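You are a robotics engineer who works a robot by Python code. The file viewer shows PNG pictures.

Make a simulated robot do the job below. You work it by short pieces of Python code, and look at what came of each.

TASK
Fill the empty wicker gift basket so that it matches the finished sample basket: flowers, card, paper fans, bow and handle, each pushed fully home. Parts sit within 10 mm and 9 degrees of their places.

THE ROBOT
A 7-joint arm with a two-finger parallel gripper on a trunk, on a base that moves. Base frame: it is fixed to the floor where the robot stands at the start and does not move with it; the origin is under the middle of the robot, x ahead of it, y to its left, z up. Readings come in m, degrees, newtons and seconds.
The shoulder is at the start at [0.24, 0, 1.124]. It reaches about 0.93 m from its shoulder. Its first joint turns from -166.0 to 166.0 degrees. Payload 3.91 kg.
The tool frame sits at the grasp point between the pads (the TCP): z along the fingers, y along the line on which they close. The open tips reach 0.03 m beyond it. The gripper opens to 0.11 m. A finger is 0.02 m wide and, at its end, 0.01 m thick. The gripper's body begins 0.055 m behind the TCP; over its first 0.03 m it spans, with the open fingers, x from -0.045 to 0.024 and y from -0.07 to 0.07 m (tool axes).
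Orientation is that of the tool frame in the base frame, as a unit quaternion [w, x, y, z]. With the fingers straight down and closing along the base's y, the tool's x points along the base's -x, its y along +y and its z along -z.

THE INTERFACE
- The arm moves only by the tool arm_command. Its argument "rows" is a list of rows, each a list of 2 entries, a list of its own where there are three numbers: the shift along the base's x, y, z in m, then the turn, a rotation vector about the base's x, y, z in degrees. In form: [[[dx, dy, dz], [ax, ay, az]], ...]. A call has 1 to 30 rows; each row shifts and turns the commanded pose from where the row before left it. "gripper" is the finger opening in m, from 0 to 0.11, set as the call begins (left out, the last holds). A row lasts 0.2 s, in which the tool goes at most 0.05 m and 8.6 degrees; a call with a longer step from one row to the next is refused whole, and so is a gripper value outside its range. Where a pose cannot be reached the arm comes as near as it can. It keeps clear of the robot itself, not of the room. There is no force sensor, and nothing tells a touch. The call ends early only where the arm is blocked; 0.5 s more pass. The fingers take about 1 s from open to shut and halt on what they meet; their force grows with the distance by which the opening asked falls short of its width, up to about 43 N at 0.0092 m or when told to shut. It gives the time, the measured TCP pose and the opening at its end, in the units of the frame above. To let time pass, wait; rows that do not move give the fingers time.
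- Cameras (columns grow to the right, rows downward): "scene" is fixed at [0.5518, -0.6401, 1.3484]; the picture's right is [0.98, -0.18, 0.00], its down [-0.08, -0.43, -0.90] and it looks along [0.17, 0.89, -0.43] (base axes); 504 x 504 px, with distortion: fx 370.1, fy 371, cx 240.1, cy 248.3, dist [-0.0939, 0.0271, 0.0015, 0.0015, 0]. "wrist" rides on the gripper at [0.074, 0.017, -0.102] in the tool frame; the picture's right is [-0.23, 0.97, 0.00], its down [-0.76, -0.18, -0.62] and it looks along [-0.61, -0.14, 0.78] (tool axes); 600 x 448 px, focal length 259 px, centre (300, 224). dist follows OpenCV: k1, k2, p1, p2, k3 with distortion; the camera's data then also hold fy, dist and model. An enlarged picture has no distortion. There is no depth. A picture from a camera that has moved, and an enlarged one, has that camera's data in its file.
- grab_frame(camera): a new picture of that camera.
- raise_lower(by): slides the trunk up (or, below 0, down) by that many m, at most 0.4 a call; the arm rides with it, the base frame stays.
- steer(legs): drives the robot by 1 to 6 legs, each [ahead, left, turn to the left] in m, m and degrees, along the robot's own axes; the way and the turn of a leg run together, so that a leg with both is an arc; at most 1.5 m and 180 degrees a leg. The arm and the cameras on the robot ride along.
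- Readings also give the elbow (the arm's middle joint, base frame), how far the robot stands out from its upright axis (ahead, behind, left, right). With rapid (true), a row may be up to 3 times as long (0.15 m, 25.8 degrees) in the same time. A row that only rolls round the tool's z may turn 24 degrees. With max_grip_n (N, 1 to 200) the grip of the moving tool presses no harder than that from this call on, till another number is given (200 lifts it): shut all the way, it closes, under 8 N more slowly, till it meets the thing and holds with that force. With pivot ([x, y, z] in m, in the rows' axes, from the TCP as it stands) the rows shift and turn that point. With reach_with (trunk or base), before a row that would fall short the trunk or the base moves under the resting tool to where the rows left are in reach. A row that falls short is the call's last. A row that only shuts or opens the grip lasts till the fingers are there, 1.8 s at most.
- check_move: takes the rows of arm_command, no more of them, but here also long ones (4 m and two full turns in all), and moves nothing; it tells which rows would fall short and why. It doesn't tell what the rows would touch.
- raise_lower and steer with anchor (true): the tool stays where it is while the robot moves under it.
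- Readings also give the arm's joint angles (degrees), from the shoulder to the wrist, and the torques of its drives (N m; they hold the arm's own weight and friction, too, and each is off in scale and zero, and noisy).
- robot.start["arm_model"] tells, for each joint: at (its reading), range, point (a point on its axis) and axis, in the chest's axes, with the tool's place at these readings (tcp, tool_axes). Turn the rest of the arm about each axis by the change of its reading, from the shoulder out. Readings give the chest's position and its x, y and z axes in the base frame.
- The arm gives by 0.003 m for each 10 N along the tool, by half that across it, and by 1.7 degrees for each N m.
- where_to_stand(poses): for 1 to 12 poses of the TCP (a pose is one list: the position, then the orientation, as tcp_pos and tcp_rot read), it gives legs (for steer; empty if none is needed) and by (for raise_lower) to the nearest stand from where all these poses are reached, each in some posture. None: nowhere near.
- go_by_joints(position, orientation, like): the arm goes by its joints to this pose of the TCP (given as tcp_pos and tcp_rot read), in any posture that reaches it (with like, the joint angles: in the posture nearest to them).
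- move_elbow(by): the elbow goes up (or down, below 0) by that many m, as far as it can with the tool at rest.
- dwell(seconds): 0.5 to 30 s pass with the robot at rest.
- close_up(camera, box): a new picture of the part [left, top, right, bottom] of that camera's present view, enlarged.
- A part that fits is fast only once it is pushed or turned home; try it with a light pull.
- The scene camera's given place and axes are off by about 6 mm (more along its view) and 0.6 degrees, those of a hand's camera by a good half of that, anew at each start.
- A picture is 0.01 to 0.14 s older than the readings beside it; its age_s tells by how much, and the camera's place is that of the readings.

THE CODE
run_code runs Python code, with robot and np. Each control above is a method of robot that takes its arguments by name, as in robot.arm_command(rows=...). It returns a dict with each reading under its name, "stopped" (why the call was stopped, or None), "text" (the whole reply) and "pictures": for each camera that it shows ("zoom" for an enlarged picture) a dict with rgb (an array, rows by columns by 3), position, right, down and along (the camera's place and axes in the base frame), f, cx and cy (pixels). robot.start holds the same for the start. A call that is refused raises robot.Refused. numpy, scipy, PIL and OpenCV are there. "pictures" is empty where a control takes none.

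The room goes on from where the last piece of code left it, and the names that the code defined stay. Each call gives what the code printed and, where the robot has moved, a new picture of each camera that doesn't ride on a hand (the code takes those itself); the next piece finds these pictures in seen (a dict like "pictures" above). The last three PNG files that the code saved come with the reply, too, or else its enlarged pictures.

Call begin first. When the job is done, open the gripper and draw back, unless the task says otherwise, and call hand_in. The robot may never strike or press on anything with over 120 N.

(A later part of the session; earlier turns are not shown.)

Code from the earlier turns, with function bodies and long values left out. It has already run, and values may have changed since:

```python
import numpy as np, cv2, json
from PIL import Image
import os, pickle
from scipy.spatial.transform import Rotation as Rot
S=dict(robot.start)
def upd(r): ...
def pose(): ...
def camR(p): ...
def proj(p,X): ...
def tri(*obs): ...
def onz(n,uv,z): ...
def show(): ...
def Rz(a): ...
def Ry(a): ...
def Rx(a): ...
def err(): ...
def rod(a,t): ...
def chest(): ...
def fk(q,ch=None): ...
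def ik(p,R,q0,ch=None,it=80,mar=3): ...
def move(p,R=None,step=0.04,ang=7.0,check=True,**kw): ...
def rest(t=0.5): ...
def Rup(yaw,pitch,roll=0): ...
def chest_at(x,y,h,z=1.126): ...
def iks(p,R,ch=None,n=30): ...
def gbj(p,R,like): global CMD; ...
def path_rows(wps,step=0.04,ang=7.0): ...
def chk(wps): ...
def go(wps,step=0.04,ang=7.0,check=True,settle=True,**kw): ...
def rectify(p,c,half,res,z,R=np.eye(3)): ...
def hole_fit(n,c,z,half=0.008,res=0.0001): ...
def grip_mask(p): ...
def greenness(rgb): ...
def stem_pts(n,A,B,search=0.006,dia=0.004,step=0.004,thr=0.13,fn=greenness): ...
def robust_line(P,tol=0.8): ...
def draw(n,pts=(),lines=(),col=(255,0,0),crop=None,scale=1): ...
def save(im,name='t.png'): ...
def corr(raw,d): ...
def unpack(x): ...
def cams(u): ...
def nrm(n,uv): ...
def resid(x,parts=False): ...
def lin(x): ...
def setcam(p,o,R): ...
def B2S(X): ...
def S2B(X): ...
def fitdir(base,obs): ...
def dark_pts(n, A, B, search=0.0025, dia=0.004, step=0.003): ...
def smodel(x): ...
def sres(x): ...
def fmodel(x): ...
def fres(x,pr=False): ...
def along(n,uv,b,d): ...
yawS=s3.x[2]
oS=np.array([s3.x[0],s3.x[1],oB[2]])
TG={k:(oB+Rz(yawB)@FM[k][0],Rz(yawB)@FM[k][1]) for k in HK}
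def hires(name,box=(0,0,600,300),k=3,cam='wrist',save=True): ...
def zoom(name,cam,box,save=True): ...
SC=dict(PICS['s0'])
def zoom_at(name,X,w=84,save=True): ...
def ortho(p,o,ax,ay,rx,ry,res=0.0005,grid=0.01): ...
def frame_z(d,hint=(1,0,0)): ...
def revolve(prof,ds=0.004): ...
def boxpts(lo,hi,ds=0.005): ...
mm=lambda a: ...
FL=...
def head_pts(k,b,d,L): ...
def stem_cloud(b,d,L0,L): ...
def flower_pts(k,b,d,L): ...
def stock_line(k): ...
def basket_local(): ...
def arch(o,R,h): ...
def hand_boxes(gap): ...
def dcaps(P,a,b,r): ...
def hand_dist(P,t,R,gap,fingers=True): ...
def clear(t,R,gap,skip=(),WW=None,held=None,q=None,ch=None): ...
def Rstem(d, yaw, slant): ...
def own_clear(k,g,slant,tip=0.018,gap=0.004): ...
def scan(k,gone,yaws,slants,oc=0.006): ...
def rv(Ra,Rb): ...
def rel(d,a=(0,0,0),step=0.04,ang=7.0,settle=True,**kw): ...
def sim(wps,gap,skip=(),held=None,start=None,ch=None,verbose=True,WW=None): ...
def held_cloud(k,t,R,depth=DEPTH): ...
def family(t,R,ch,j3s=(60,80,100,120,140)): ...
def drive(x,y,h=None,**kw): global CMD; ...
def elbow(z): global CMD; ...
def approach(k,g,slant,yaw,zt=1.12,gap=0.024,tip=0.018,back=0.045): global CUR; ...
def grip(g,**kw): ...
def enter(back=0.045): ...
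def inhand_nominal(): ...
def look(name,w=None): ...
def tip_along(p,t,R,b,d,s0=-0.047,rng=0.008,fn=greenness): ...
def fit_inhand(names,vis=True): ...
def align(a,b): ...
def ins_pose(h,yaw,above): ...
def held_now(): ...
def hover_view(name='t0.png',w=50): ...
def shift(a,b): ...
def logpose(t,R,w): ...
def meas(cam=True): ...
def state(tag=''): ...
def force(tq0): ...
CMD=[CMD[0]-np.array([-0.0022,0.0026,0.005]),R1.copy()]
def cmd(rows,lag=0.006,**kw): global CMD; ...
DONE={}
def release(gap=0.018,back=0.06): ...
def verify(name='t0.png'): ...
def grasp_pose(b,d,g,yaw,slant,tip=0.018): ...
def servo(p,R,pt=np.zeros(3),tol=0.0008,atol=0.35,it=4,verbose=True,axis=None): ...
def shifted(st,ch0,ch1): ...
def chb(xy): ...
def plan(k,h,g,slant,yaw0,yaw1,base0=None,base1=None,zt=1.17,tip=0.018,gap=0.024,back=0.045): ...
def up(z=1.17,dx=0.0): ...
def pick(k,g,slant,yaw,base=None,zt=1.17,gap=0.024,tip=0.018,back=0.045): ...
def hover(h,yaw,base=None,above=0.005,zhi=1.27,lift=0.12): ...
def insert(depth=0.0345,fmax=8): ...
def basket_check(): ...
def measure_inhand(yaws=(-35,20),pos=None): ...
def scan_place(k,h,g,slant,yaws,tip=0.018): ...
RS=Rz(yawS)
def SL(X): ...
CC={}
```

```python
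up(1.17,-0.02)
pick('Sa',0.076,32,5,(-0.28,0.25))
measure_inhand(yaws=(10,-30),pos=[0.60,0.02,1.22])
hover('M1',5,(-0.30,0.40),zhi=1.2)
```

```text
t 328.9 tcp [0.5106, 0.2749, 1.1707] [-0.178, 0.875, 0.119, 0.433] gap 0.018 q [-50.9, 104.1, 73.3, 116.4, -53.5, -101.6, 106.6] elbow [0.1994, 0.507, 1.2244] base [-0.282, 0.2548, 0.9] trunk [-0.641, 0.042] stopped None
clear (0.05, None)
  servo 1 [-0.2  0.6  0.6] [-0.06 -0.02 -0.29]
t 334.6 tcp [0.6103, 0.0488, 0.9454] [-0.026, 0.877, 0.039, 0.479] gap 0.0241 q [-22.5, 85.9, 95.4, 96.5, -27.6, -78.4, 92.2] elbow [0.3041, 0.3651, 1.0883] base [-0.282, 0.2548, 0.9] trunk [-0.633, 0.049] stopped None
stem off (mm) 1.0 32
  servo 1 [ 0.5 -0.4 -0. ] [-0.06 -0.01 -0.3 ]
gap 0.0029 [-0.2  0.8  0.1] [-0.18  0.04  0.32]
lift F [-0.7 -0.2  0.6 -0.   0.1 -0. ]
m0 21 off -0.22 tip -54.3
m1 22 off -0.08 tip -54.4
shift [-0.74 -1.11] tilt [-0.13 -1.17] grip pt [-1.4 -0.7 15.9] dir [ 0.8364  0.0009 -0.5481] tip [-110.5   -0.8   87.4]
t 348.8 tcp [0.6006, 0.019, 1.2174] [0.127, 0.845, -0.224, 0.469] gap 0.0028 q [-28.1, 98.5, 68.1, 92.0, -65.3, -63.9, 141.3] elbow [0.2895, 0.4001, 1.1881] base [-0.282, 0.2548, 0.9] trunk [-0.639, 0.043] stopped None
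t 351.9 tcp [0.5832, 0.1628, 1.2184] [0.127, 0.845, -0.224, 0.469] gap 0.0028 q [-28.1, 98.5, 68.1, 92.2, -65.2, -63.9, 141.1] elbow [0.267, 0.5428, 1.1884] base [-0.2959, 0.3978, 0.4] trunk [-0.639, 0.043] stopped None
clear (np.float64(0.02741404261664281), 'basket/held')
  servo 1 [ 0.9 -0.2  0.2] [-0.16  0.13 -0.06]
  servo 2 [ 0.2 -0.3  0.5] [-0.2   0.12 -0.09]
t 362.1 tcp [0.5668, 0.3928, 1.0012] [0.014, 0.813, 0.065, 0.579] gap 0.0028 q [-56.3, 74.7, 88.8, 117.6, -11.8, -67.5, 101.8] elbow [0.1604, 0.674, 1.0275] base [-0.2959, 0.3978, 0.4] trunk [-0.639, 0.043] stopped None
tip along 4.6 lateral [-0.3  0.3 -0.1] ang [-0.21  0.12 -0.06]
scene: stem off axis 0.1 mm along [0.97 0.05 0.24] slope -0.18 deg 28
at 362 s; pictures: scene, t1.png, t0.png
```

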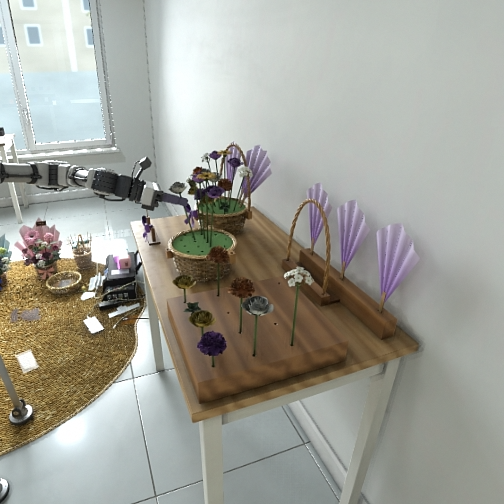

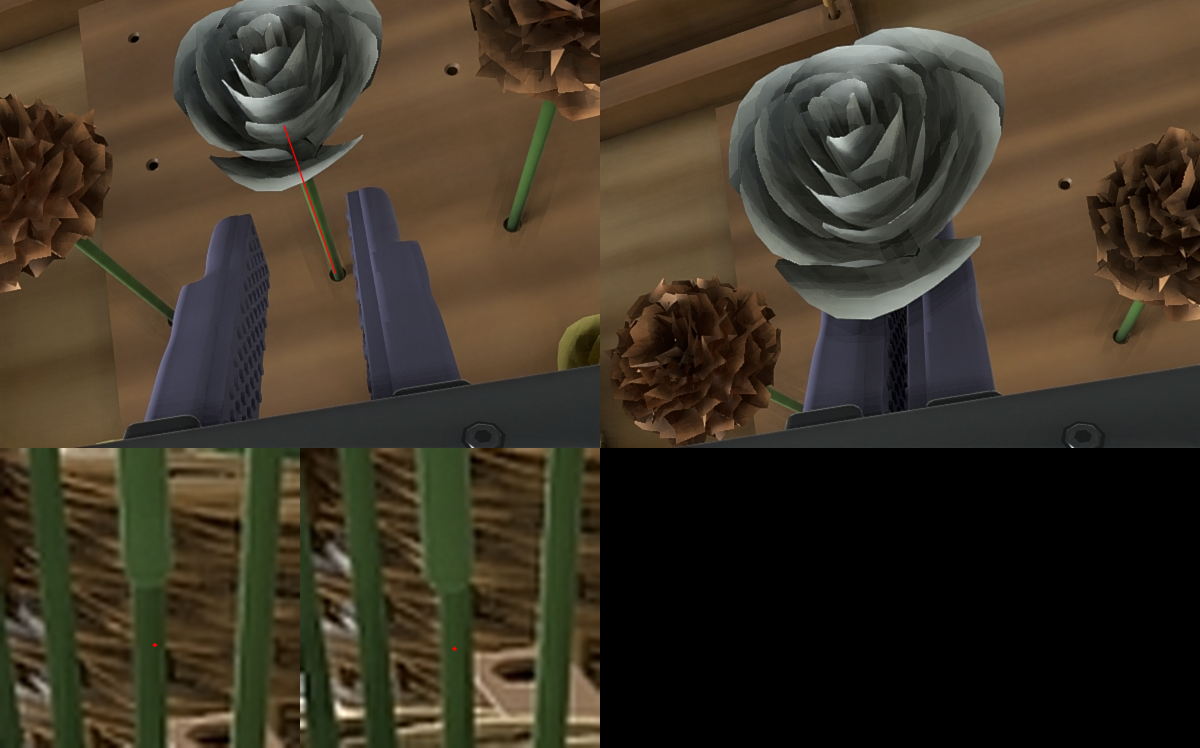

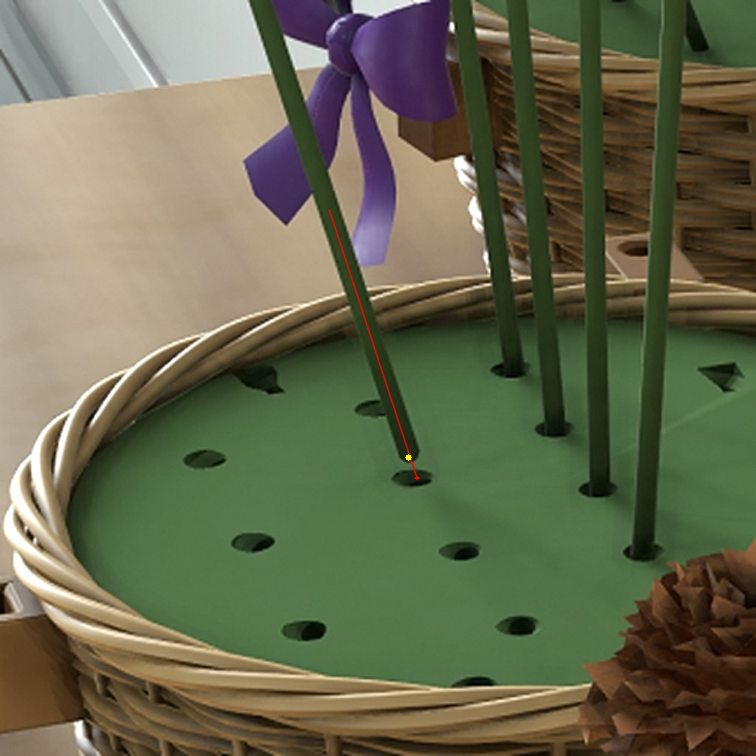

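```python
rel([-0.0005,0,0]); insert(); release(back=0.075); verify()
scan('Ba',[],[-60,-50,-45,-40,30,40,50],[25,30,35],oc=0.005)
scan('Bb',[],[-50,-40,-30,-20],[25,35],oc=0.005)
scan_place('Ba','M0',0.069,28,[-20,-10,0,10,20,30])
plan('Ba','M0',0.069,28,-50,0,base0=(-0.2,0.65),base1=(-0.32,0.50));
```

```text
start cmd 5.1 est 5.2 raw 4.6 lat [-0.9 -0.4 -0.2] ang [-0.16  0.2  -0.06] gap 0.0028 tq [0.33, 15.2, -8.5, 1.11, 0.82, 0.28, -0.11]
  at 2.5 push -0.3 [-0.5  0.1  0.2] lat [-0.2  0.4 -0.1]
  at -0.9 push -0.5 [-0.4  0.2  0.4] lat [-0.6  0.  -0.2]
  at -4.3 push -0.4 [-0.9  0.7  0.2] lat [-0.5 -0.3 -0.1]
  at -5.6 push 0.5 [-1.3  1.5 -1. ] lat [-0.4 -0.2 -0.1]
  at -9.3 push -0.2 [-1.   1.3 -0.1] lat [-0.4  0.4 -0.1]
  at -15.9 push -0.1 [-1.7  1.  -0.4] lat [-0.8 -0.  -0.2]
  at -22.9 push -0.3 [-2.1  0.8 -0.3] lat [-0.7 -0.3 -0.1]
  at -30.1 push -1.2 [-3.5  0.4  0.3] lat [-0.1  0.6 -0.1]
  at -33.5 push 0.1 [-3.4  0.2 -1. ] lat [-0.9 -0.2 -0.2]
  at -34.2 push 1.5 [-3.4  0.5 -2.4] lat [-0.6 -0.1 -0.1]
  at -34.5 push 4.8 [-2.4  0.2 -5.6] lat [-0.8 -0.3 -0.2]
  at -35.2 push 9.4 [ 1.2 -0.7 -9.3] lat [ 0.3 -0.9  0.2]
seated cmd -37.2 est -35.2 raw -34.1 lat [-0.4 -1.3  0. ] ang [-0.15  0.14 -0.05] gap 0.0028 tq [0.45, 12.89, -5.22, 0.51, -0.32, -0.02, -0.09]
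[-0.9 -0.3 -6.   0.  -0.  -0. ]
t 381.4 tcp [0.5057, 0.3858, 0.9863] [0.015, 0.813, 0.065, 0.579] gap 0.0176 q [-61.7, 72.1, 93.0, 128.5, -7.4, -73.1, 100.0] elbow [0.1359, 0.6867, 1.0104] base [-0.2959, 0.3978, 0.4] trunk [-0.639, 0.043] stopped None
Ba slant 25 g 73 [(-60, 17), (-50, 15), (-45, 11), (-40, 7), (30, -6), (40, 0), (50, 1)]
Ba slant 30 g 69 [(-60, 24), (-50, 17), (-45, 12), (-40, 8), (30, -5), (40, 3), (50, 3)]
Ba slant 35 g 65 [(-60, 29), (-50, 18), (-45, 14), (-40, 9), (30, -2), (40, 4), (50, 6)]
Bb slant 25 g 73 [(-50, -3), (-40, 7), (-30, 1), (-20, 0)]
Bb slant 35 g 65 [(-50, 1), (-40, 9), (-30, 6), (-20, 4)]
Ba M0 28 [(-20, 19, 'M1'), (-10, 22, 'M1'), (0, 22, 'M1'), (10, 20, 'M1'), (20, 13, 'M1'), (30, 5, 'M1')]
own 7.4
  wp 0 ok clear 16 M1 margin 17 J4 [-56.  87.  69. 126. -35. -82. 107.] elbow z 1.12
  wp 0 ok clear 50 None margin 21 J4 [ -3.  95.  74.  82. -61. -53. 144.] elbow z 1.16
  wp 1 ok clear 7 cardstand/arm margin 29 J7 [ -5.  75.  87.  85. -35. -41. 134.] elbow z 1.03
  wp 2 ok clear 7 cardstand/arm margin 36 J7 [  1.  75.  87.  73. -37. -35. 136.] elbow z 1.03
  wp 0 ok clear 15 cardstand/arm margin 34 J7 [  1.  81.  85.  76. -45. -40. 138.] elbow z 1.07
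  wp 0 ok clear 33 block/held margin 15 J7 [  8. 105.  71.  60. -72. -56. 157.] elbow z 1.22
  -- place
  wp 0 ok clear 50 None margin 18 J7 [-51.  92.  61. 112. -39. -69. 105.] elbow z 1.15
  wp 1 ok clear 21 M1/held margin 26 J4 [-57.  71.  82. 121. -12. -62.  98.] elbow z 1.01
  wp 2 ok clear 10 basket/held margin 27 J4 [-54.  65.  87. 115.  -1. -58.  95.] elbow z 0.97
  wp 0 ok clear 22 M1 margin 33 J4 [-52.  61.  90. 110.   5. -55.  93.] elbow z 0.95
  wp 0 ok clear 26 M1 margin 25 J4 [-59.  60.  93. 122.   5. -61.  94.] elbow z 0.94
at 381 s; pictures: scene, t0.png
```

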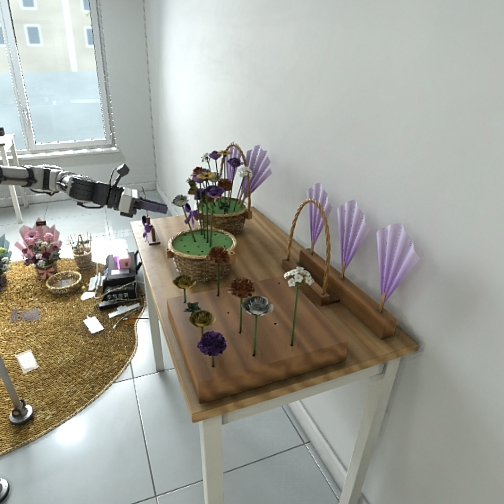

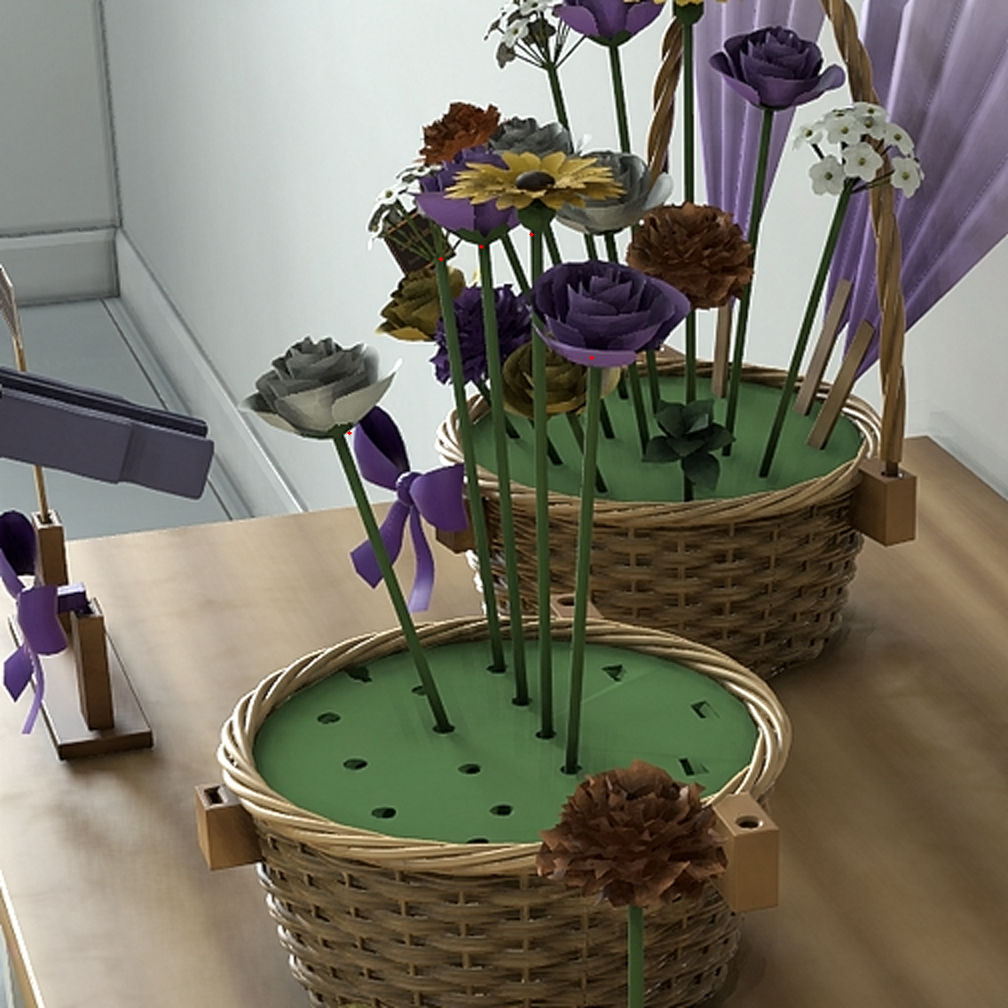

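```python
up(1.17,-0.01); rest(); elbow(1.23)
plan('Ba','M0',0.069,28,-48,0,base0=(-0.24,0.58),base1=(-0.32,0.50));
```

```text
t 385.2 tcp [0.496, 0.3862, 1.1725] [0.015, 0.813, 0.065, 0.579] gap 0.0176 q [-62.7, 106.2, 77.7, 128.2, -40.4, -70.5, 90.3] elbow [0.1277, 0.6932, 1.2316] base [-0.2959, 0.3978, 0.4] trunk [-0.639, 0.043] stopped None
own 7.4
  wp 0 ok clear 50 None margin 18 J2 [-63. 106.  78. 128. -41. -70.  90.] elbow z 1.23
  wp 0 ok clear 50 None margin 15 J2 [-13. 107.  88.  83. -75. -39. 143.] elbow z 1.23
  wp 1 ok clear 24 Ga margin 17 J2 [-13.  85.  98.  86. -39. -31. 125.] elbow z 1.09
  wp 2 ok clear 13 Ga margin 39 J2 [ -6.  84. 100.  75. -42. -27. 128.] elbow z 1.08
  wp 0 ok clear 18 table/held margin 32 J2 [ -7.  92.  99.  78. -52. -29. 131.] elbow z 1.13
  wp 0 ok clear 33 block/held margin 11 J2 [ -2. 113.  85.  63. -90. -46. 159.] elbow z 1.27
  -- place
  wp 0 ok clear 50 None margin 5 J2 [-60. 113.  75. 112. -45. -54.  86.] elbow z 1.27
  wp 1 ok clear 21 M1/held margin 12 J2 [-58.  92.  94. 121. -11. -58.  74.] elbow z 1.13
  wp 2 ok clear 10 basket/held margin 27 J4 [-53.  84. 100. 115.  -1. -58.  71.] elbow z 1.08
  wp 0 ok clear 22 M1 margin 33 J4 [-50.  80. 103. 110.   5. -57.  70.] elbow z 1.05
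  wp 0 ok clear 26 M1 margin 25 J4 [-56.  81. 104. 122.   5. -63.  70.] elbow z 1.06
at 385 s; pictures: scene
```

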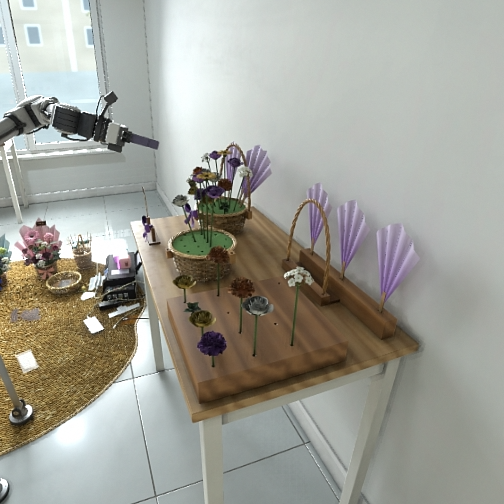

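```python
def safe_go(p,R,gap,skip=(),held=None,minc=0.005,chunk=0.06,step=0.025):
    p=np.array(p,float); p0,R0=CMD[0].copy(),CMD[1].copy(); a=rv(R,R0)
    n=max(1,int(np.ceil(np.linalg.norm(p-p0)/chunk)),int(np.ceil(np.linalg.norm(a)/25))); worst=(1,None)
    t=chk([(p,R)])
    if 'every row is in reach' not in t: print(t); raise RuntimeError('unreachable')
    for i in range(1,n+1):
        q=np.array(S['joint angles'])
        for f in np.linspace((i-1)/n,i/n,5)[1:]:
            pi=p0+(p-p0)*f; Ri=Rot.from_rotvec(a*f,degrees=True).as_matrix()@R0; q,ok=ik(pi,Ri,q,mar=0); c=clear(pi,Ri,gap,skip,None,held,q)
            if c[0]<worst[0]: worst=c
            if c[0]<minc: print(c,pi); raise RuntimeError('too close')
        go([(pi,Ri)],step=step,check=False,settle=(i==n))
    print('  least clearance %.0f'%(worst[0]*1000),worst[1])
def approach(k,g,slant,yaw,zt=1.12,gap=0.024,tip=0.018,back=0.045):
    global CUR
    b,d=stock_line(k); t,R=grasp_pose(b,d,g,yaw,slant,tip); pre=t-R[:,2]*back
    CUR=dict(k=k,g=g,slant=slant,tip=tip,t=t,R=R,gap=gap)
    go([([pre[0],pre[1],max(zt,pre[2])],R)],gripper=gap,settle=False)
    safe_go(pre,R,gap,[k]); servo(pre,R,tol=0.001,atol=0.4,it=2); show()
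def measure_inhand(yaws=(-35,20),pos=None):
    up(pos[2]); names=[]
    for i,y in enumerate(yaws):
        go([(np.array(pos),Rup(y,CUR['slant']))]); look('m%d'%i); names.append('m%d'%i)
    fit_inhand(names); CUR['stip']=-0.0493; show()
    im=np.array(Image.open('t0.png')); im1=np.array(Image.open('t1.png')); pad=np.zeros((im.shape[0],im1.shape[1],3),np.uint8); pad[:,:im.shape[1]]=im; save(np.vstack([im1,pad]),'t1.png'); os.remove('t0.png')
pick('Ba',0.069,28,-48,(-0.24,0.58))
measure_inhand(yaws=(-35,5),pos=[0.53,0.15,1.2])
hover('M0',0,(-0.32,0.50),zhi=1.2)
```

```text
time_s: 388.0
tcp_pos: [0.5003, 0.4026, 1.1715]
tcp_rot: [0.015, 0.813, 0.065, 0.578]
finger_gap: 0.0176
joint angles: [-62.7, 106.1, 77.8, 128.2, -40.4, -70.5, 90.3]
joint torques: [0.35, 13.25, -7.67, -3.8, 0.83, 0.03, -0.11]
elbow: [0.1321, 0.7071, 1.2307]
trunk travel left (down, up): [-0.639, 0.043]
robot x, y, heading: [-0.2905, 0.4137, 0.6]
stands out: [0.825, 0.34, 0.357, 0.34]
chest position: [-0.1516, 0.4166, 1.1241]
chest axes: [[0.9999, 0.0114, 0.0], [-0.0114, 0.9999, 0.0], [0.0, 0.0, 1.0]]
stopped in leg 1: the robot was blocked (the scanner: something stands in the base's way); the commanded pose is now the measured one
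t 389.0 tcp [0.5003, 0.4026, 1.1715] [0.015, 0.813, 0.065, 0.578] gap 0.0176 q [-62.7, 106.1, 77.8, 128.2, -40.4, -70.5, 90.3] elbow [0.1321, 0.7071, 1.2307] base [-0.2905, 0.4137, 0.6] trunk [-0.639, 0.043] stopped None
  least clearance 24 Ga
  servo 0 [-0.4 -0.2  0.6] [-0.11  0.21  0.05]
t 395.5 tcp [0.6133, 0.1701, 0.934] [0.207, 0.785, -0.35, 0.468] gap 0.0238 q [-32.0, 86.1, 99.6, 88.9, -63.6, -20.6, 154.6] elbow [0.2687, 0.582, 1.0965] base [-0.2905, 0.4137, 0.6] trunk [-0.639, 0.043] stopped None
stem off (mm) 0.3 35
  servo 1 [ 0.1 -0.2 -0.2] [-0.11  0.17  0.11]
gap 0.0029 [-0.   0.2  0.2] [ 0.11 -0.17 -0.1 ]
lift F [-0.4  1.1 -0.7  0.  -0.1 -0. ]
m0 30 off -0.24 tip -49.8
m1 30 off 0.18 tip -49.0
shift [-0.25 -0.24] tilt [0.25 0.04] grip pt [-0.2 -0.5 18.1] dir [ 0.8835  0.0009 -0.4684] tip [-104.8   -0.6   73.5]
t 410.8 tcp [0.5296, 0.1503, 1.2005] [-0.022, 0.856, 0.037, 0.515] gap 0.0029 q [-17.5, 112.9, 82.7, 98.7, 128.1, 89.3, -86.0] elbow [0.2713, 0.487, 1.2606] base [-0.2905, 0.4137, 0.6] trunk [-0.633, 0.049] stopped None
time_s: 412.4
tcp_pos: [0.5296, 0.1503, 1.2004]
tcp_rot: [-0.022, 0.856, 0.037, 0.515]
finger_gap: 0.0029
joint angles: [-17.5, 112.9, 82.7, 98.7, 128.1, 89.3, -86.0]
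joint torques: [0.24, 16.84, -7.95, -4.05, 0.85, -0.14, -0.12]
elbow: [0.2713, 0.487, 1.2606]
trunk travel left (down, up): [-0.633, 0.049]
robot x, y, heading: [-0.2905, 0.4137, 0.6]
stands out: [0.851, 0.34, 0.34, 0.34]
chest position: [-0.1517, 0.4154, 1.1179]
chest axes: [[0.9999, 0.0114, 0.0], [-0.0114, 0.9999, 0.0], [0.0, 0.0, 1.0]]
stopped in leg 1: the robot was blocked (the scanner: something stands in the base's way); the commanded pose is now the measured one
t 413.4 tcp [0.5296, 0.1503, 1.2004] [-0.022, 0.856, 0.037, 0.515] gap 0.0029 q [-17.5, 112.9, 82.7, 98.7, 128.1, 89.3, -85.9] elbow [0.2713, 0.487, 1.2606] base [-0.2905, 0.4137, 0.6] trunk [-0.633, 0.049] stopped None
would fall short: row 1 (row 1: joint 5 at its end (1 is at the shoulder); short by 0.014 m and 0.0 degrees; another posture of the arm reaches the last pose; with reach_with the robot looks for a place from which the rows are in reach)
Traceback (most recent call last):
  File "code64", line 29, in <module>
    hover('M0',0,(-0.32,0.50),zhi=1.2)
    ~~~~~^^^^^^^^^^^^^^^^^^^^^^^^^^^^^
  File "code50", line 6, in hover
    go([([u_[0],u_[1],max(zhi,u_[2])],R1),(u_,R1)],settle=False); go([(t2+hd*0.02,R1)],step=0.02)
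                                                                  ~~^^^^^^^^^^^^^^^^^^^^^^^^^^^^^
  File "code12", line 5, in go
    if 'every row is in reach' not in t: print(t); raise RuntimeError('unreachable')
                                                   ^^^^^^^^^^^^^^^^^^^^^^^^^^^^^^^^^
RuntimeError: unreachable
at 416 s; pictures: scene, t1.png
```

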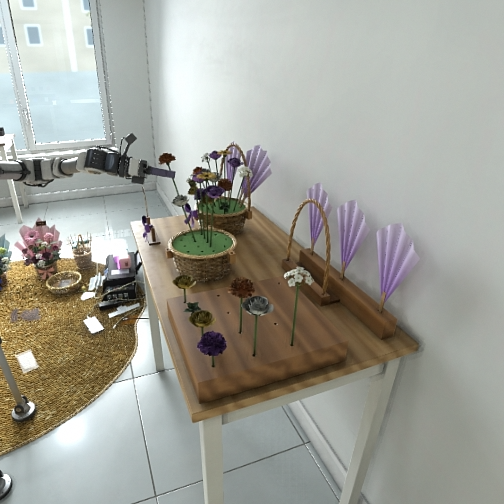

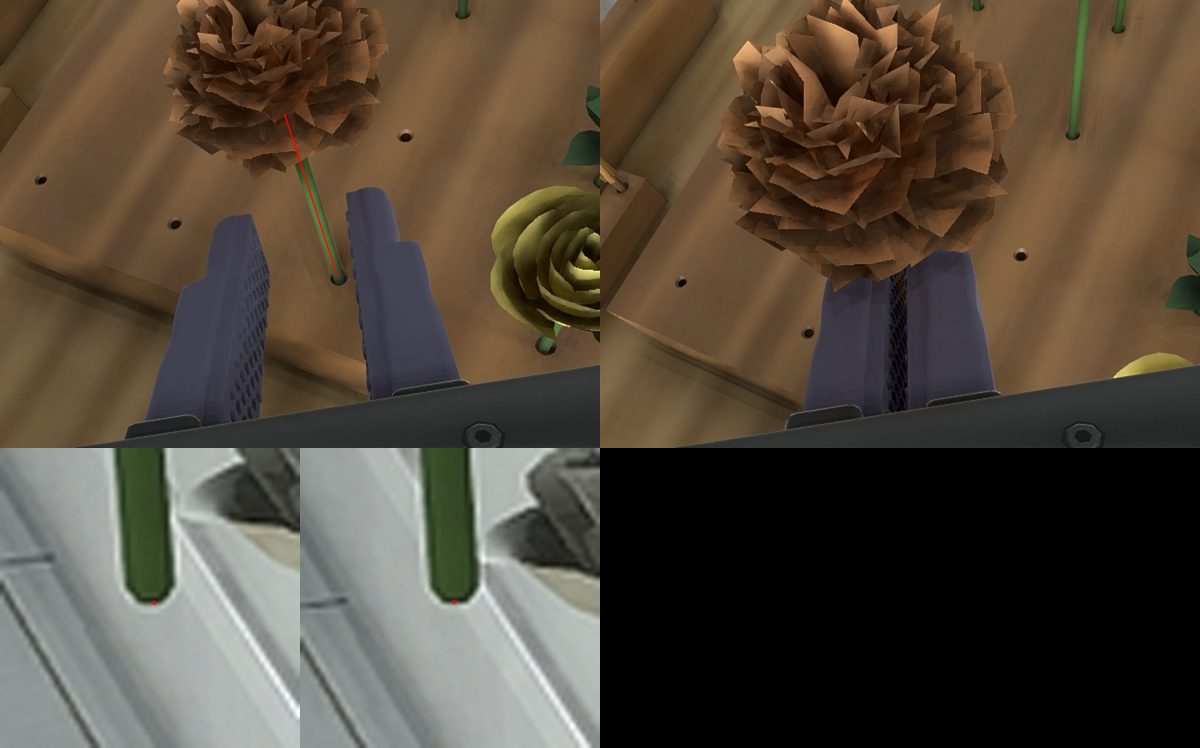

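```python
rest(); show(); print(clear(*pose(),0.004,held=held_now(),q=np.array(S['joint angles'])))
for uv in [(0,440),(60,430),(110,395),(135,330),(63,287),(40,275),(120,300),(93,325)]: print(uv,onz(SC,uv,0).round(2))
hb,hd=TG['M0']; t2,R1,tipT=ins_pose('M0',0,0.005)
for dz in [-0.1,-0.15,-0.2]:
    c=chest(); ch=(c[0]+[0,0,dz],c[1]); q=np.array(S['joint angles'])
    for f in np.linspace(0,1,10): q,ok=ik(*CMD,q,(c[0]+[0,0,dz*f],c[1]),mar=0)
    print(dz,q.round(0)); sim([(t2,R1),(t2-hd*0.04,R1),(t2-hd*0.04-R1[:,2]*0.07,R1)],0.004,start=(*CMD,q),ch=ch)
```

```text
t 417.0 tcp [0.5372, 0.4784, 1.0594] [0.122, 0.773, 0.095, 0.616] gap 0.0029 q [-72.4, 73.7, 84.5, 124.7, 162.8, 52.0, -79.8] elbow [0.0825, 0.7428, 1.029] base [-0.2905, 0.4137, 0.6] trunk [-0.639, 0.043] stopped None
(np.float64(0.034041580267045686), 'T0')
(0, 440) [-0.23  0.46  0.  ]
(60, 430) [0.01 0.48 0.  ]
(110, 395) [0.2  0.64 0.  ]
(135, 330) [0.29 1.1  0.  ]
(63, 287) [-0.23  1.65  0.  ]
(40, 275) [-0.44  1.85  0.  ]
(120, 300) [0.17 1.43 0.  ]
(93, 325) [0.04 1.19 0.  ]
-0.1 [-70.  85.  74. 123. 148.  56. -79.]
  wp 0 ok clear 24 T0 margin 3 J5 [-66.  77.  82. 122. 161.  55. -82.] elbow z 0.95
  wp 1 FAIL clear 23 M1 margin 0 J5 [-60.  53.  70. 119. 164.  59. -57.] elbow z 0.82
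  wp 2 FAIL clear 32 M1 margin 0 J5 [-67.  50.  72. 132. 164.  65. -57.] elbow z 0.80
-0.15 [-69.  90.  69. 121. 141.  57. -77.]
  wp 0 ok clear 24 T0 margin 10 J5 [-65.  83.  77. 121. 154.  56. -81.] elbow z 0.94
  wp 1 ok clear 23 M1 margin 4 J5 [-63.  79.  80. 120. 160.  56. -83.] elbow z 0.91
  wp 2 ok clear 32 M1 margin 4 J5 [-71.  79.  79. 132. 157.  61. -83.] elbow z 0.91
-0.2 [-68.  95.  65. 117. 133.  57. -75.]
  wp 0 ok clear 24 T0 margin 18 J5 [-65.  89.  72. 119. 146.  57. -80.] elbow z 0.93
  wp 1 ok clear 23 M1 margin 11 J5 [-63.  85.  76. 119. 153.  57. -82.] elbow z 0.90
  wp 2 ok clear 32 M1 margin 12 J5 [-70.  86.  73. 131. 149.  62. -83.] elbow z 0.91
at 417 s; pictures: scene
```

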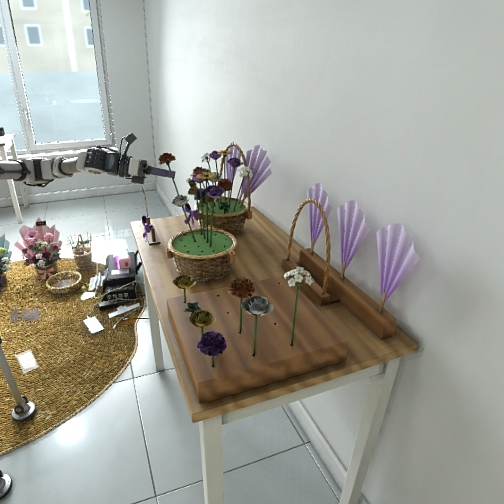

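```python
def drive(x,y,h=None,**kw):
    global CMD
    bx,by,bh=S['robot x, y, heading']; v=Rz(-bh)@np.array([x-bx,y-by,0])
    r=upd(robot.steer(legs=[[float(v[0]),float(v[1]),0.0 if h is None else float(h-bh)]],**kw))
    rest(1.0); CMD=list(pose()); show()
    if r['stopped']: print(r['text']); raise RuntimeError('base stopped')
def trunk(by,**kw):
    global CMD
    r=upd(robot.raise_lower(by=float(by),**kw)); rest(1.0); CMD=list(pose()); show()
    if r['stopped']: print(r['text']); raise RuntimeError('trunk stopped')
trunk(-0.2,anchor=True)
hover('M0',0,zhi=1.0)
```

```text
t 421.6 tcp [0.5376, 0.4795, 1.0594] [0.122, 0.773, 0.096, 0.615] gap 0.0029 q [-68.6, 95.8, 65.3, 117.3, 133.2, 56.7, -75.6] elbow [0.1028, 0.7361, 0.9771] base [-0.2905, 0.4137, 0.6] trunk [-0.439, 0.243] stopped None
clear (np.float64(0.016743735596292855), 'T0/held')
  servo 2 [ 0.7 -1.4  0.9] [-0.28 -0.14 -0.01]
  servo 3 [-0.1 -0.2  0.5] [-0.22 -0.16  0.09]
t 431.0 tcp [0.5593, 0.4555, 0.9866] [0.122, 0.773, 0.096, 0.615] gap 0.0029 q [-64.7, 89.0, 72.7, 118.7, 146.0, 56.9, -80.2] elbow [0.1306, 0.7304, 0.9257] base [-0.2905, 0.4137, 0.6] trunk [-0.439, 0.243] stopped None
tip along 4.6 lateral [ 0.   0.4 -0.1] ang [-0.2  -0.19  0.  ]
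scene: stem off axis 1.5 mm along [0.96 0.06 0.26] slope -1.09 deg 28
at 431 s; pictures: scene, t0.png
```

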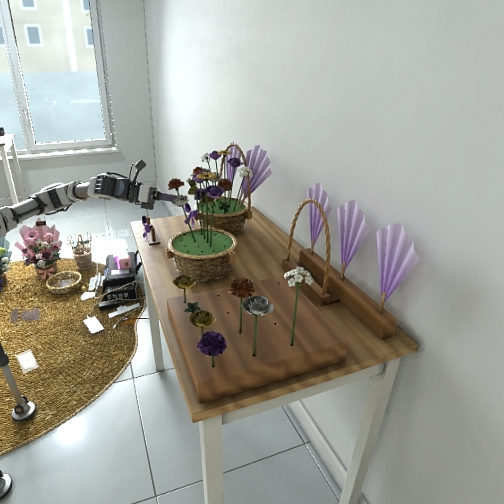

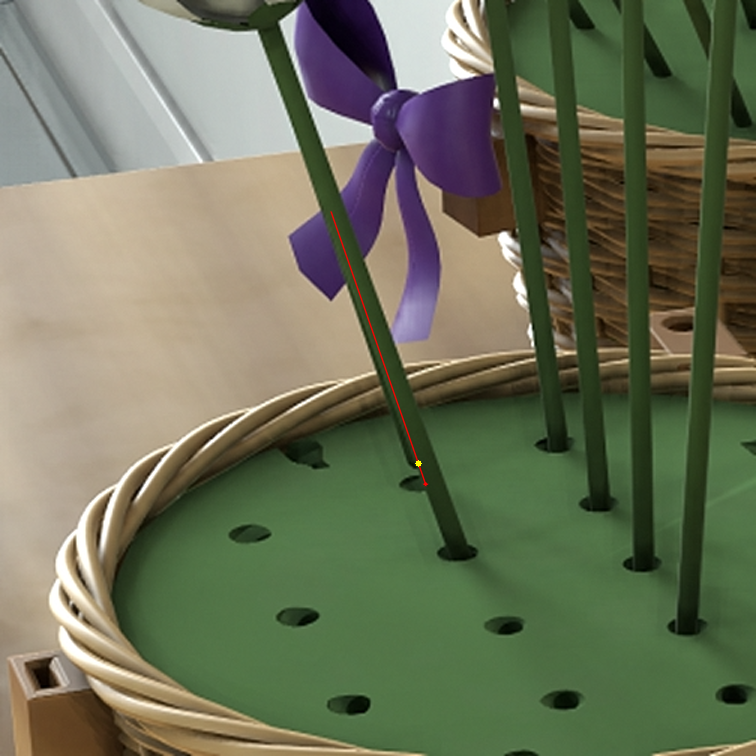

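```python
basket_check(); rel([-0.0004,0,0]); insert(); release(back=0.075); verify()
```

```text
basket shift [[-0.0, -0.7], [-0.0, -0.6], [-0.3, -0.3], [-0.1, -0.3], [0.0, -0.5]] [-0.03 -0.52]
start cmd 4.0 est 5.5 raw 5.6 lat [-1.2  0.9 -0.6] ang [-0.19 -0.27  0.03] gap 0.0029 tq [0.16, 15.54, -8.43, -1.53, 0.69, -0.59, -0.11]
  at 3.0 push -0.2 [-0.4  0.   0.1] lat [-0.8  1.9 -0.9]
  at -0.0 push 1.4 [-0.  -0.1 -1.5] lat [-0.9  0.9 -0.6]
  at -2.5 push 3.0 [ 0.6  0.2 -3.2] lat [-0.8  0.  -0.2]
  at -6.6 push 0.6 [-0.9  1.1 -1.3] lat [-1.   0.1 -0.3]
  at -10.1 push 0.1 [-0.5  1.  -0.5] lat [-1.7  0.3 -0.6]
  at -16.9 push -0.4 [-0.8  0.2  0.2] lat [-1.2  0.1 -0.4]
  at -23.6 push -0.0 [-0.9  0.9 -0.5] lat [-0.7  0.  -0.2]
  at -31.2 push 0.2 [-2.1  1.2 -1.2] lat [-0.7  0.5 -0.4]
  at -31.9 push -0.2 [-2.6  1.5 -1. ] lat [-0.7  0.6 -0.4]
  at -34.5 push -0.1 [-1.7  1.6 -0.9] lat [-1.1 -0.2 -0.2]
  at -34.3 push 3.2 [ 0.   0.3 -3.6] lat [-0.2  0.5 -0.2]
  at -34.2 push 7.0 [ 1.6 -1.3 -6.8] lat [-0.  0. -0.]
  at -34.7 push 8.9 [ 1.9 -1.9 -8.6] lat [-0.6  0.  -0.2]
seated cmd -39.3 est -34.8 raw -34.5 lat [-0.3 -0.5  0.1] ang [-0.03  0.15 -0.05] gap 0.0029 tq [0.18, 13.7, -5.53, -1.66, -0.07, -0.04, 0.01]
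[-0.   0.1 -5.3  0.1 -0.   0. ]
t 450.8 tcp [0.4953, 0.4478, 0.964] [0.123, 0.773, 0.096, 0.615] gap 0.0176 q [-70.6, 86.2, 73.6, 131.5, 149.0, 62.3, -84.1] elbow [0.0926, 0.7482, 0.9114] base [-0.2905, 0.4137, 0.6] trunk [-0.439, 0.243] stopped None
at 451 s; pictures: scene, t0.png
```

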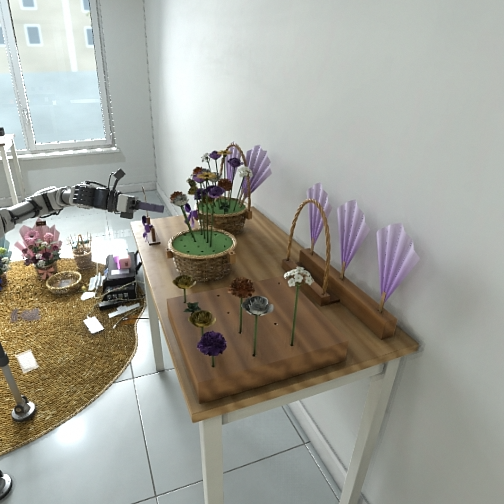

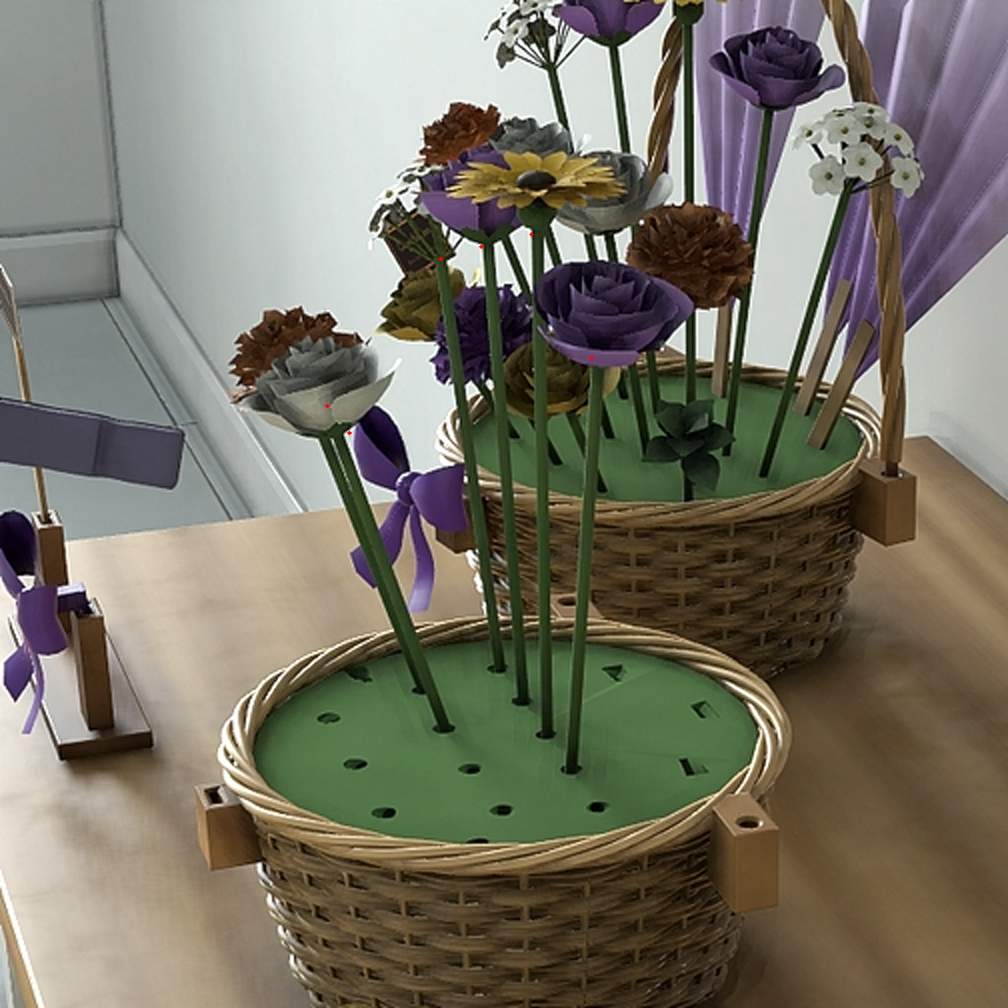

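```python
rel([-0.025,0,0]); trunk(0.2)
go([([0.47,0.15,1.22],Rup(-10,15))]); show()
q=np.array(S['joint angles']); q[4]-=180; q[5]*=-1; q[6]+=180; print(q)
try: gbj(CMD[0],CMD[1],q)
except robot.Refused as e: print('refused',e)
def stems_scene():
    p=hires('sv',(155,150,245,262),6,'scene',save=False)
    for h,k in DONE.items():
        hb,hd=TG[h]; L=FL[k][1]+0.015; P=robust_line(dark_pts(p,hb+hd*0.005,hb+hd*(L-0.008),search=0.004,step=0.003),0.7)
        if P is None: continue
        N=np.cross(hb-p['position'],hd)@camR(p); e=nrm('sv',P[:,:2])@N/np.hypot(N[0],N[1])*np.linalg.norm(hb-p['position'])*1000
        c=np.polyfit(5+P[:,3]*(L*1000-13),e,1); print(h,len(P),'base %.1f top %.1f lean %.2f'%(c[1],np.polyval(c,L*1000),np.degrees(c[0])))
stems_scene()
```

```text
t 455.9 tcp [0.4717, 0.4462, 1.1637] [0.122, 0.773, 0.096, 0.615] gap 0.0176 q [-73.0, 86.1, 72.4, 135.7, 147.8, 64.2, -84.7] elbow [0.0817, 0.7552, 1.1079] base [-0.2905, 0.4137, 0.6] trunk [-0.639, 0.043] stopped None
t 458.5 tcp [0.4678, 0.154, 1.2186] [0.054, 0.788, -0.066, 0.609] gap 0.0176 q [-27.2, 106.9, 75.7, 119.3, 143.3, 85.5, -85.3] elbow [0.268, 0.5457, 1.2341] base [-0.2905, 0.4137, 0.6] trunk [-0.639, 0.043] stopped None
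[-27.2 106.9  75.7 119.3 -36.7 -85.5  94.7]
t 463.6 tcp [0.4696, 0.1506, 1.2208] [0.053, 0.791, -0.067, 0.606] gap 0.0176 q [-27.7, 111.4, 78.4, 118.6, -39.3, -82.5, 91.2] elbow [0.2571, 0.5446, 1.261] base [-0.2905, 0.4137, 0.6] trunk [-0.639, 0.043] stopped None
(array([-0.4,  0.6,  0.8]), array([-0.1363,  0.0991,  0.2008]))
T0 46 base 0.2 top 0.2 lean -0.02
T1 48 base 0.2 top 2.6 lean 0.82
T2 49 base 0.2 top 2.1 lean 0.58
T3 47 base -0.1 top 2.5 lean 0.88
M1 34 base -0.5 top -4.5 lean -1.96
M0 20 base 1.6 top 0.0 lean -0.79
at 464 s; pictures: scene, 1100_zoom.png, 1101_zoom.png, 1102_zoom.png
```

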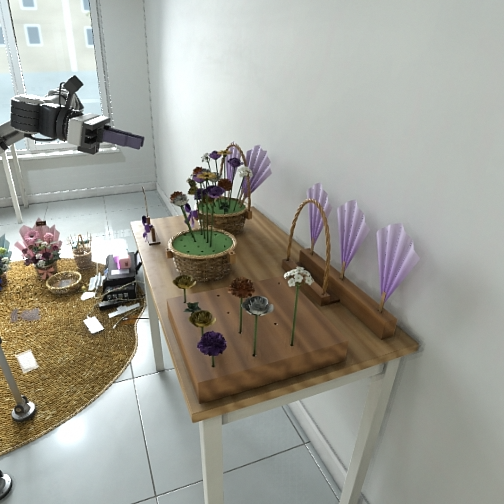

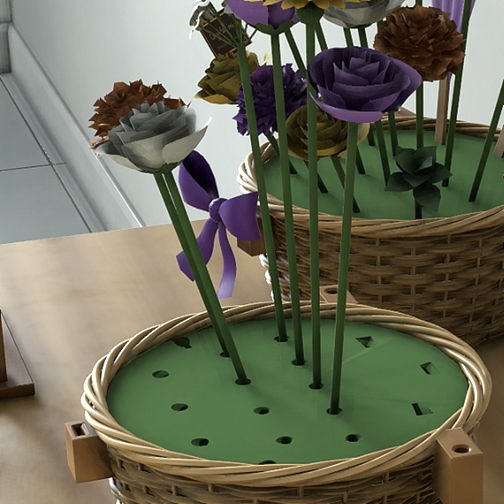

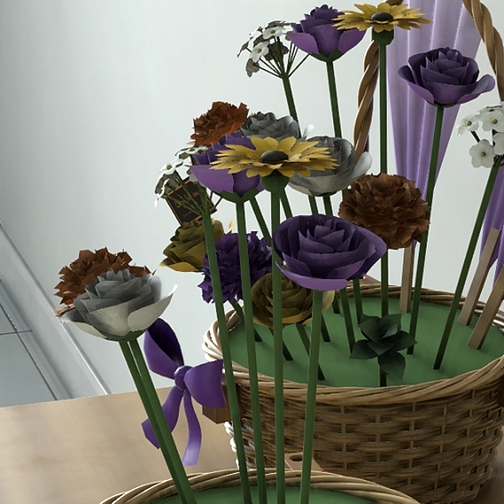

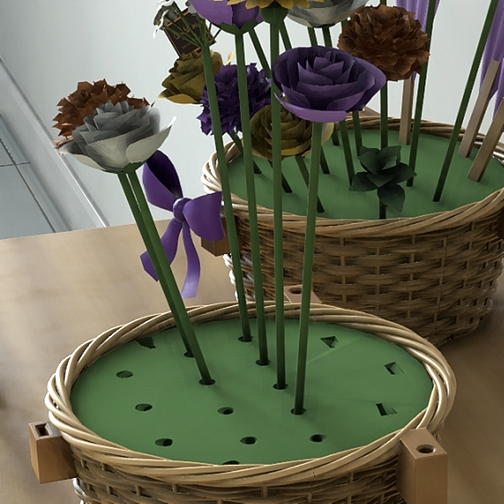

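```python
scan_place('Sb','M2',0.075,34,[-10,0,10,20,30,40])
plan('Sb','M2',0.075,34,42,18,base0=(-0.25,-0.15),base1=(-0.30,0.25));
```

```text
Sb M2 34 [(-10, 6, 'M1'), (0, 15, 'M1'), (10, 24, 'M1'), (20, 28, 'M1'), (30, 26, 'M1'), (40, 23, 'M1')]
own 7.2
  wp 0 ok clear 50 None margin 13 J2 [-28. 111.  79. 119. -39. -82.  91.] elbow z 1.26
  wp 0 ok clear 50 None margin 13 J2 [-35. 108.  85.  87. -51. -98.  92.] elbow z 1.24
  wp 1 ok clear 27 PC margin 17 J2 [-34.  92. 101.  92. -36. -91.  76.] elbow z 1.13
  wp 2 ok clear 15 PC margin 25 J6 [-34.  90. 103.  85. -35. -85.  78.] elbow z 1.12
  wp 0 ok clear 18 table/held margin 27 J6 [-35.  95.  98.  87. -40. -88.  83.] elbow z 1.15
  wp 0 ok clear 33 block/held margin 9 J2 [-31. 115.  82.  71. -56. -95. 105.] elbow z 1.28
  -- place
  wp 0 ok clear 50 None margin 9 J2 [-56. 113.  74. 106. -49. -78. 109.] elbow z 1.27
  wp 1 ok clear 28 T2/held margin 12 J2 [-56.  99.  92. 116. -27. -77.  94.] elbow z 1.18
  wp 2 ok clear 10 basket/held margin 26 J2 [-55.  93. 100. 112. -17. -74.  90.] elbow z 1.14
  wp 0 ok clear 28 M1 margin 31 J2 [-54.  90. 104. 109. -12. -72.  88.] elbow z 1.12
  wp 0 ok clear 30 M1 margin 27 J4 [-57.  92. 102. 120. -14. -79.  87.] elbow z 1.13
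at 464 s; pictures: none, as the robot has not moved
```

```python
go([([0.50,0.32,1.2],Rup(10,25))])
pick('Sb',0.075,34,42,(-0.25,-0.15))
measure_inhand(yaws=(35,-5),pos=[0.66,-0.12,1.2])
go([([0.56,-0.12,1.2],Rup(5,34))])
hover('M2',18,(-0.30,0.25),zhi=1.2)
```

```text
t 471.5 tcp [0.547, -0.2324, 1.2009] [-0.05, 0.839, 0.078, 0.536] gap 0.0176 q [-43.0, 105.4, 72.3, 119.5, -47.0, -92.5, 96.7] elbow [0.2623, 0.0774, 1.2299] base [-0.2455, -0.144, 1.4] trunk [-0.639, 0.043] stopped None
  least clearance 27 PC
  servo 1 [0.2 0.4 0.6] [-0.07 -0.03  0.15]
t 478.8 tcp [0.6521, -0.1302, 0.9454] [-0.173, 0.826, 0.313, 0.437] gap 0.0235 q [-33.9, 87.4, 97.8, 92.9, -32.3, -94.1, 78.7] elbow [0.3087, 0.0398, 1.1097] base [-0.2454, -0.144, 1.4] trunk [-0.646, 0.036] stopped None
stem off (mm) 1.4 35
  servo 2 [ 0.1 -0.3  0.4] [-0.14  0.01  0.08]
gap 0.0031 [ 0.2  0.1 -0.4] [ 0.1  -0.05 -0.14]
lift F [ 0.5 -0.1 -0.1  0.   0.   0. ]
m0 32 off -0.24 tip -47.5
m1 32 off 0.07 tip -47.2
shift [-0.13 -0.37] tilt [ 0.03 -0.35] grip pt [-0.3 -0.9 16.9] dir [ 0.8266 -0.0003 -0.5627] tip [-101.4   -0.8   85.8]
t 493.9 tcp [0.6587, -0.1219, 1.1987] [0.021, 0.882, -0.039, 0.47] gap 0.0031 q [-50.1, 95.5, 67.5, 96.7, -61.4, -68.8, 137.2] elbow [0.2402, 0.1195, 1.1771] base [-0.2454, -0.144, 1.4] trunk [-0.641, 0.041] stopped None
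t 500.7 tcp [0.5038, 0.2752, 1.1986] [-0.019, 0.881, 0.039, 0.471] gap 0.0031 q [-58.3, 98.5, 64.8, 116.5, -59.3, -81.9, 118.1] elbow [0.1456, 0.5439, 1.1904] base [-0.3, 0.2492, 1.7] trunk [-0.637, 0.045] stopped None
clear (np.float64(0.02467186569681858), 'M1')
  servo 1 [ 0.3 -0.4 -0.4] [ 0.16 -0.13  0.09]
  servo 4 [ 0.7 -1.4  0.5] [-0.28 -0.12 -0.03]
t 511.9 tcp [0.5775, 0.3227, 1.0007] [-0.129, 0.814, 0.101, 0.557] gap 0.0031 q [-54.8, 84.4, 95.4, 111.5, -13.0, -75.5, 98.2] elbow [0.1665, 0.5308, 1.0916] base [-0.3, 0.2492, 1.7] trunk [-0.647, 0.035] stopped None
tip along 4.5 lateral [-0.8  1.3  0.1] ang [-0.27 -0.11 -0.07]
scene: stem off axis -0.0 mm along [0.98 0.03 0.21] slope 0.30 deg 28
at 512 s; pictures: scene, t1.png, t0.png
```

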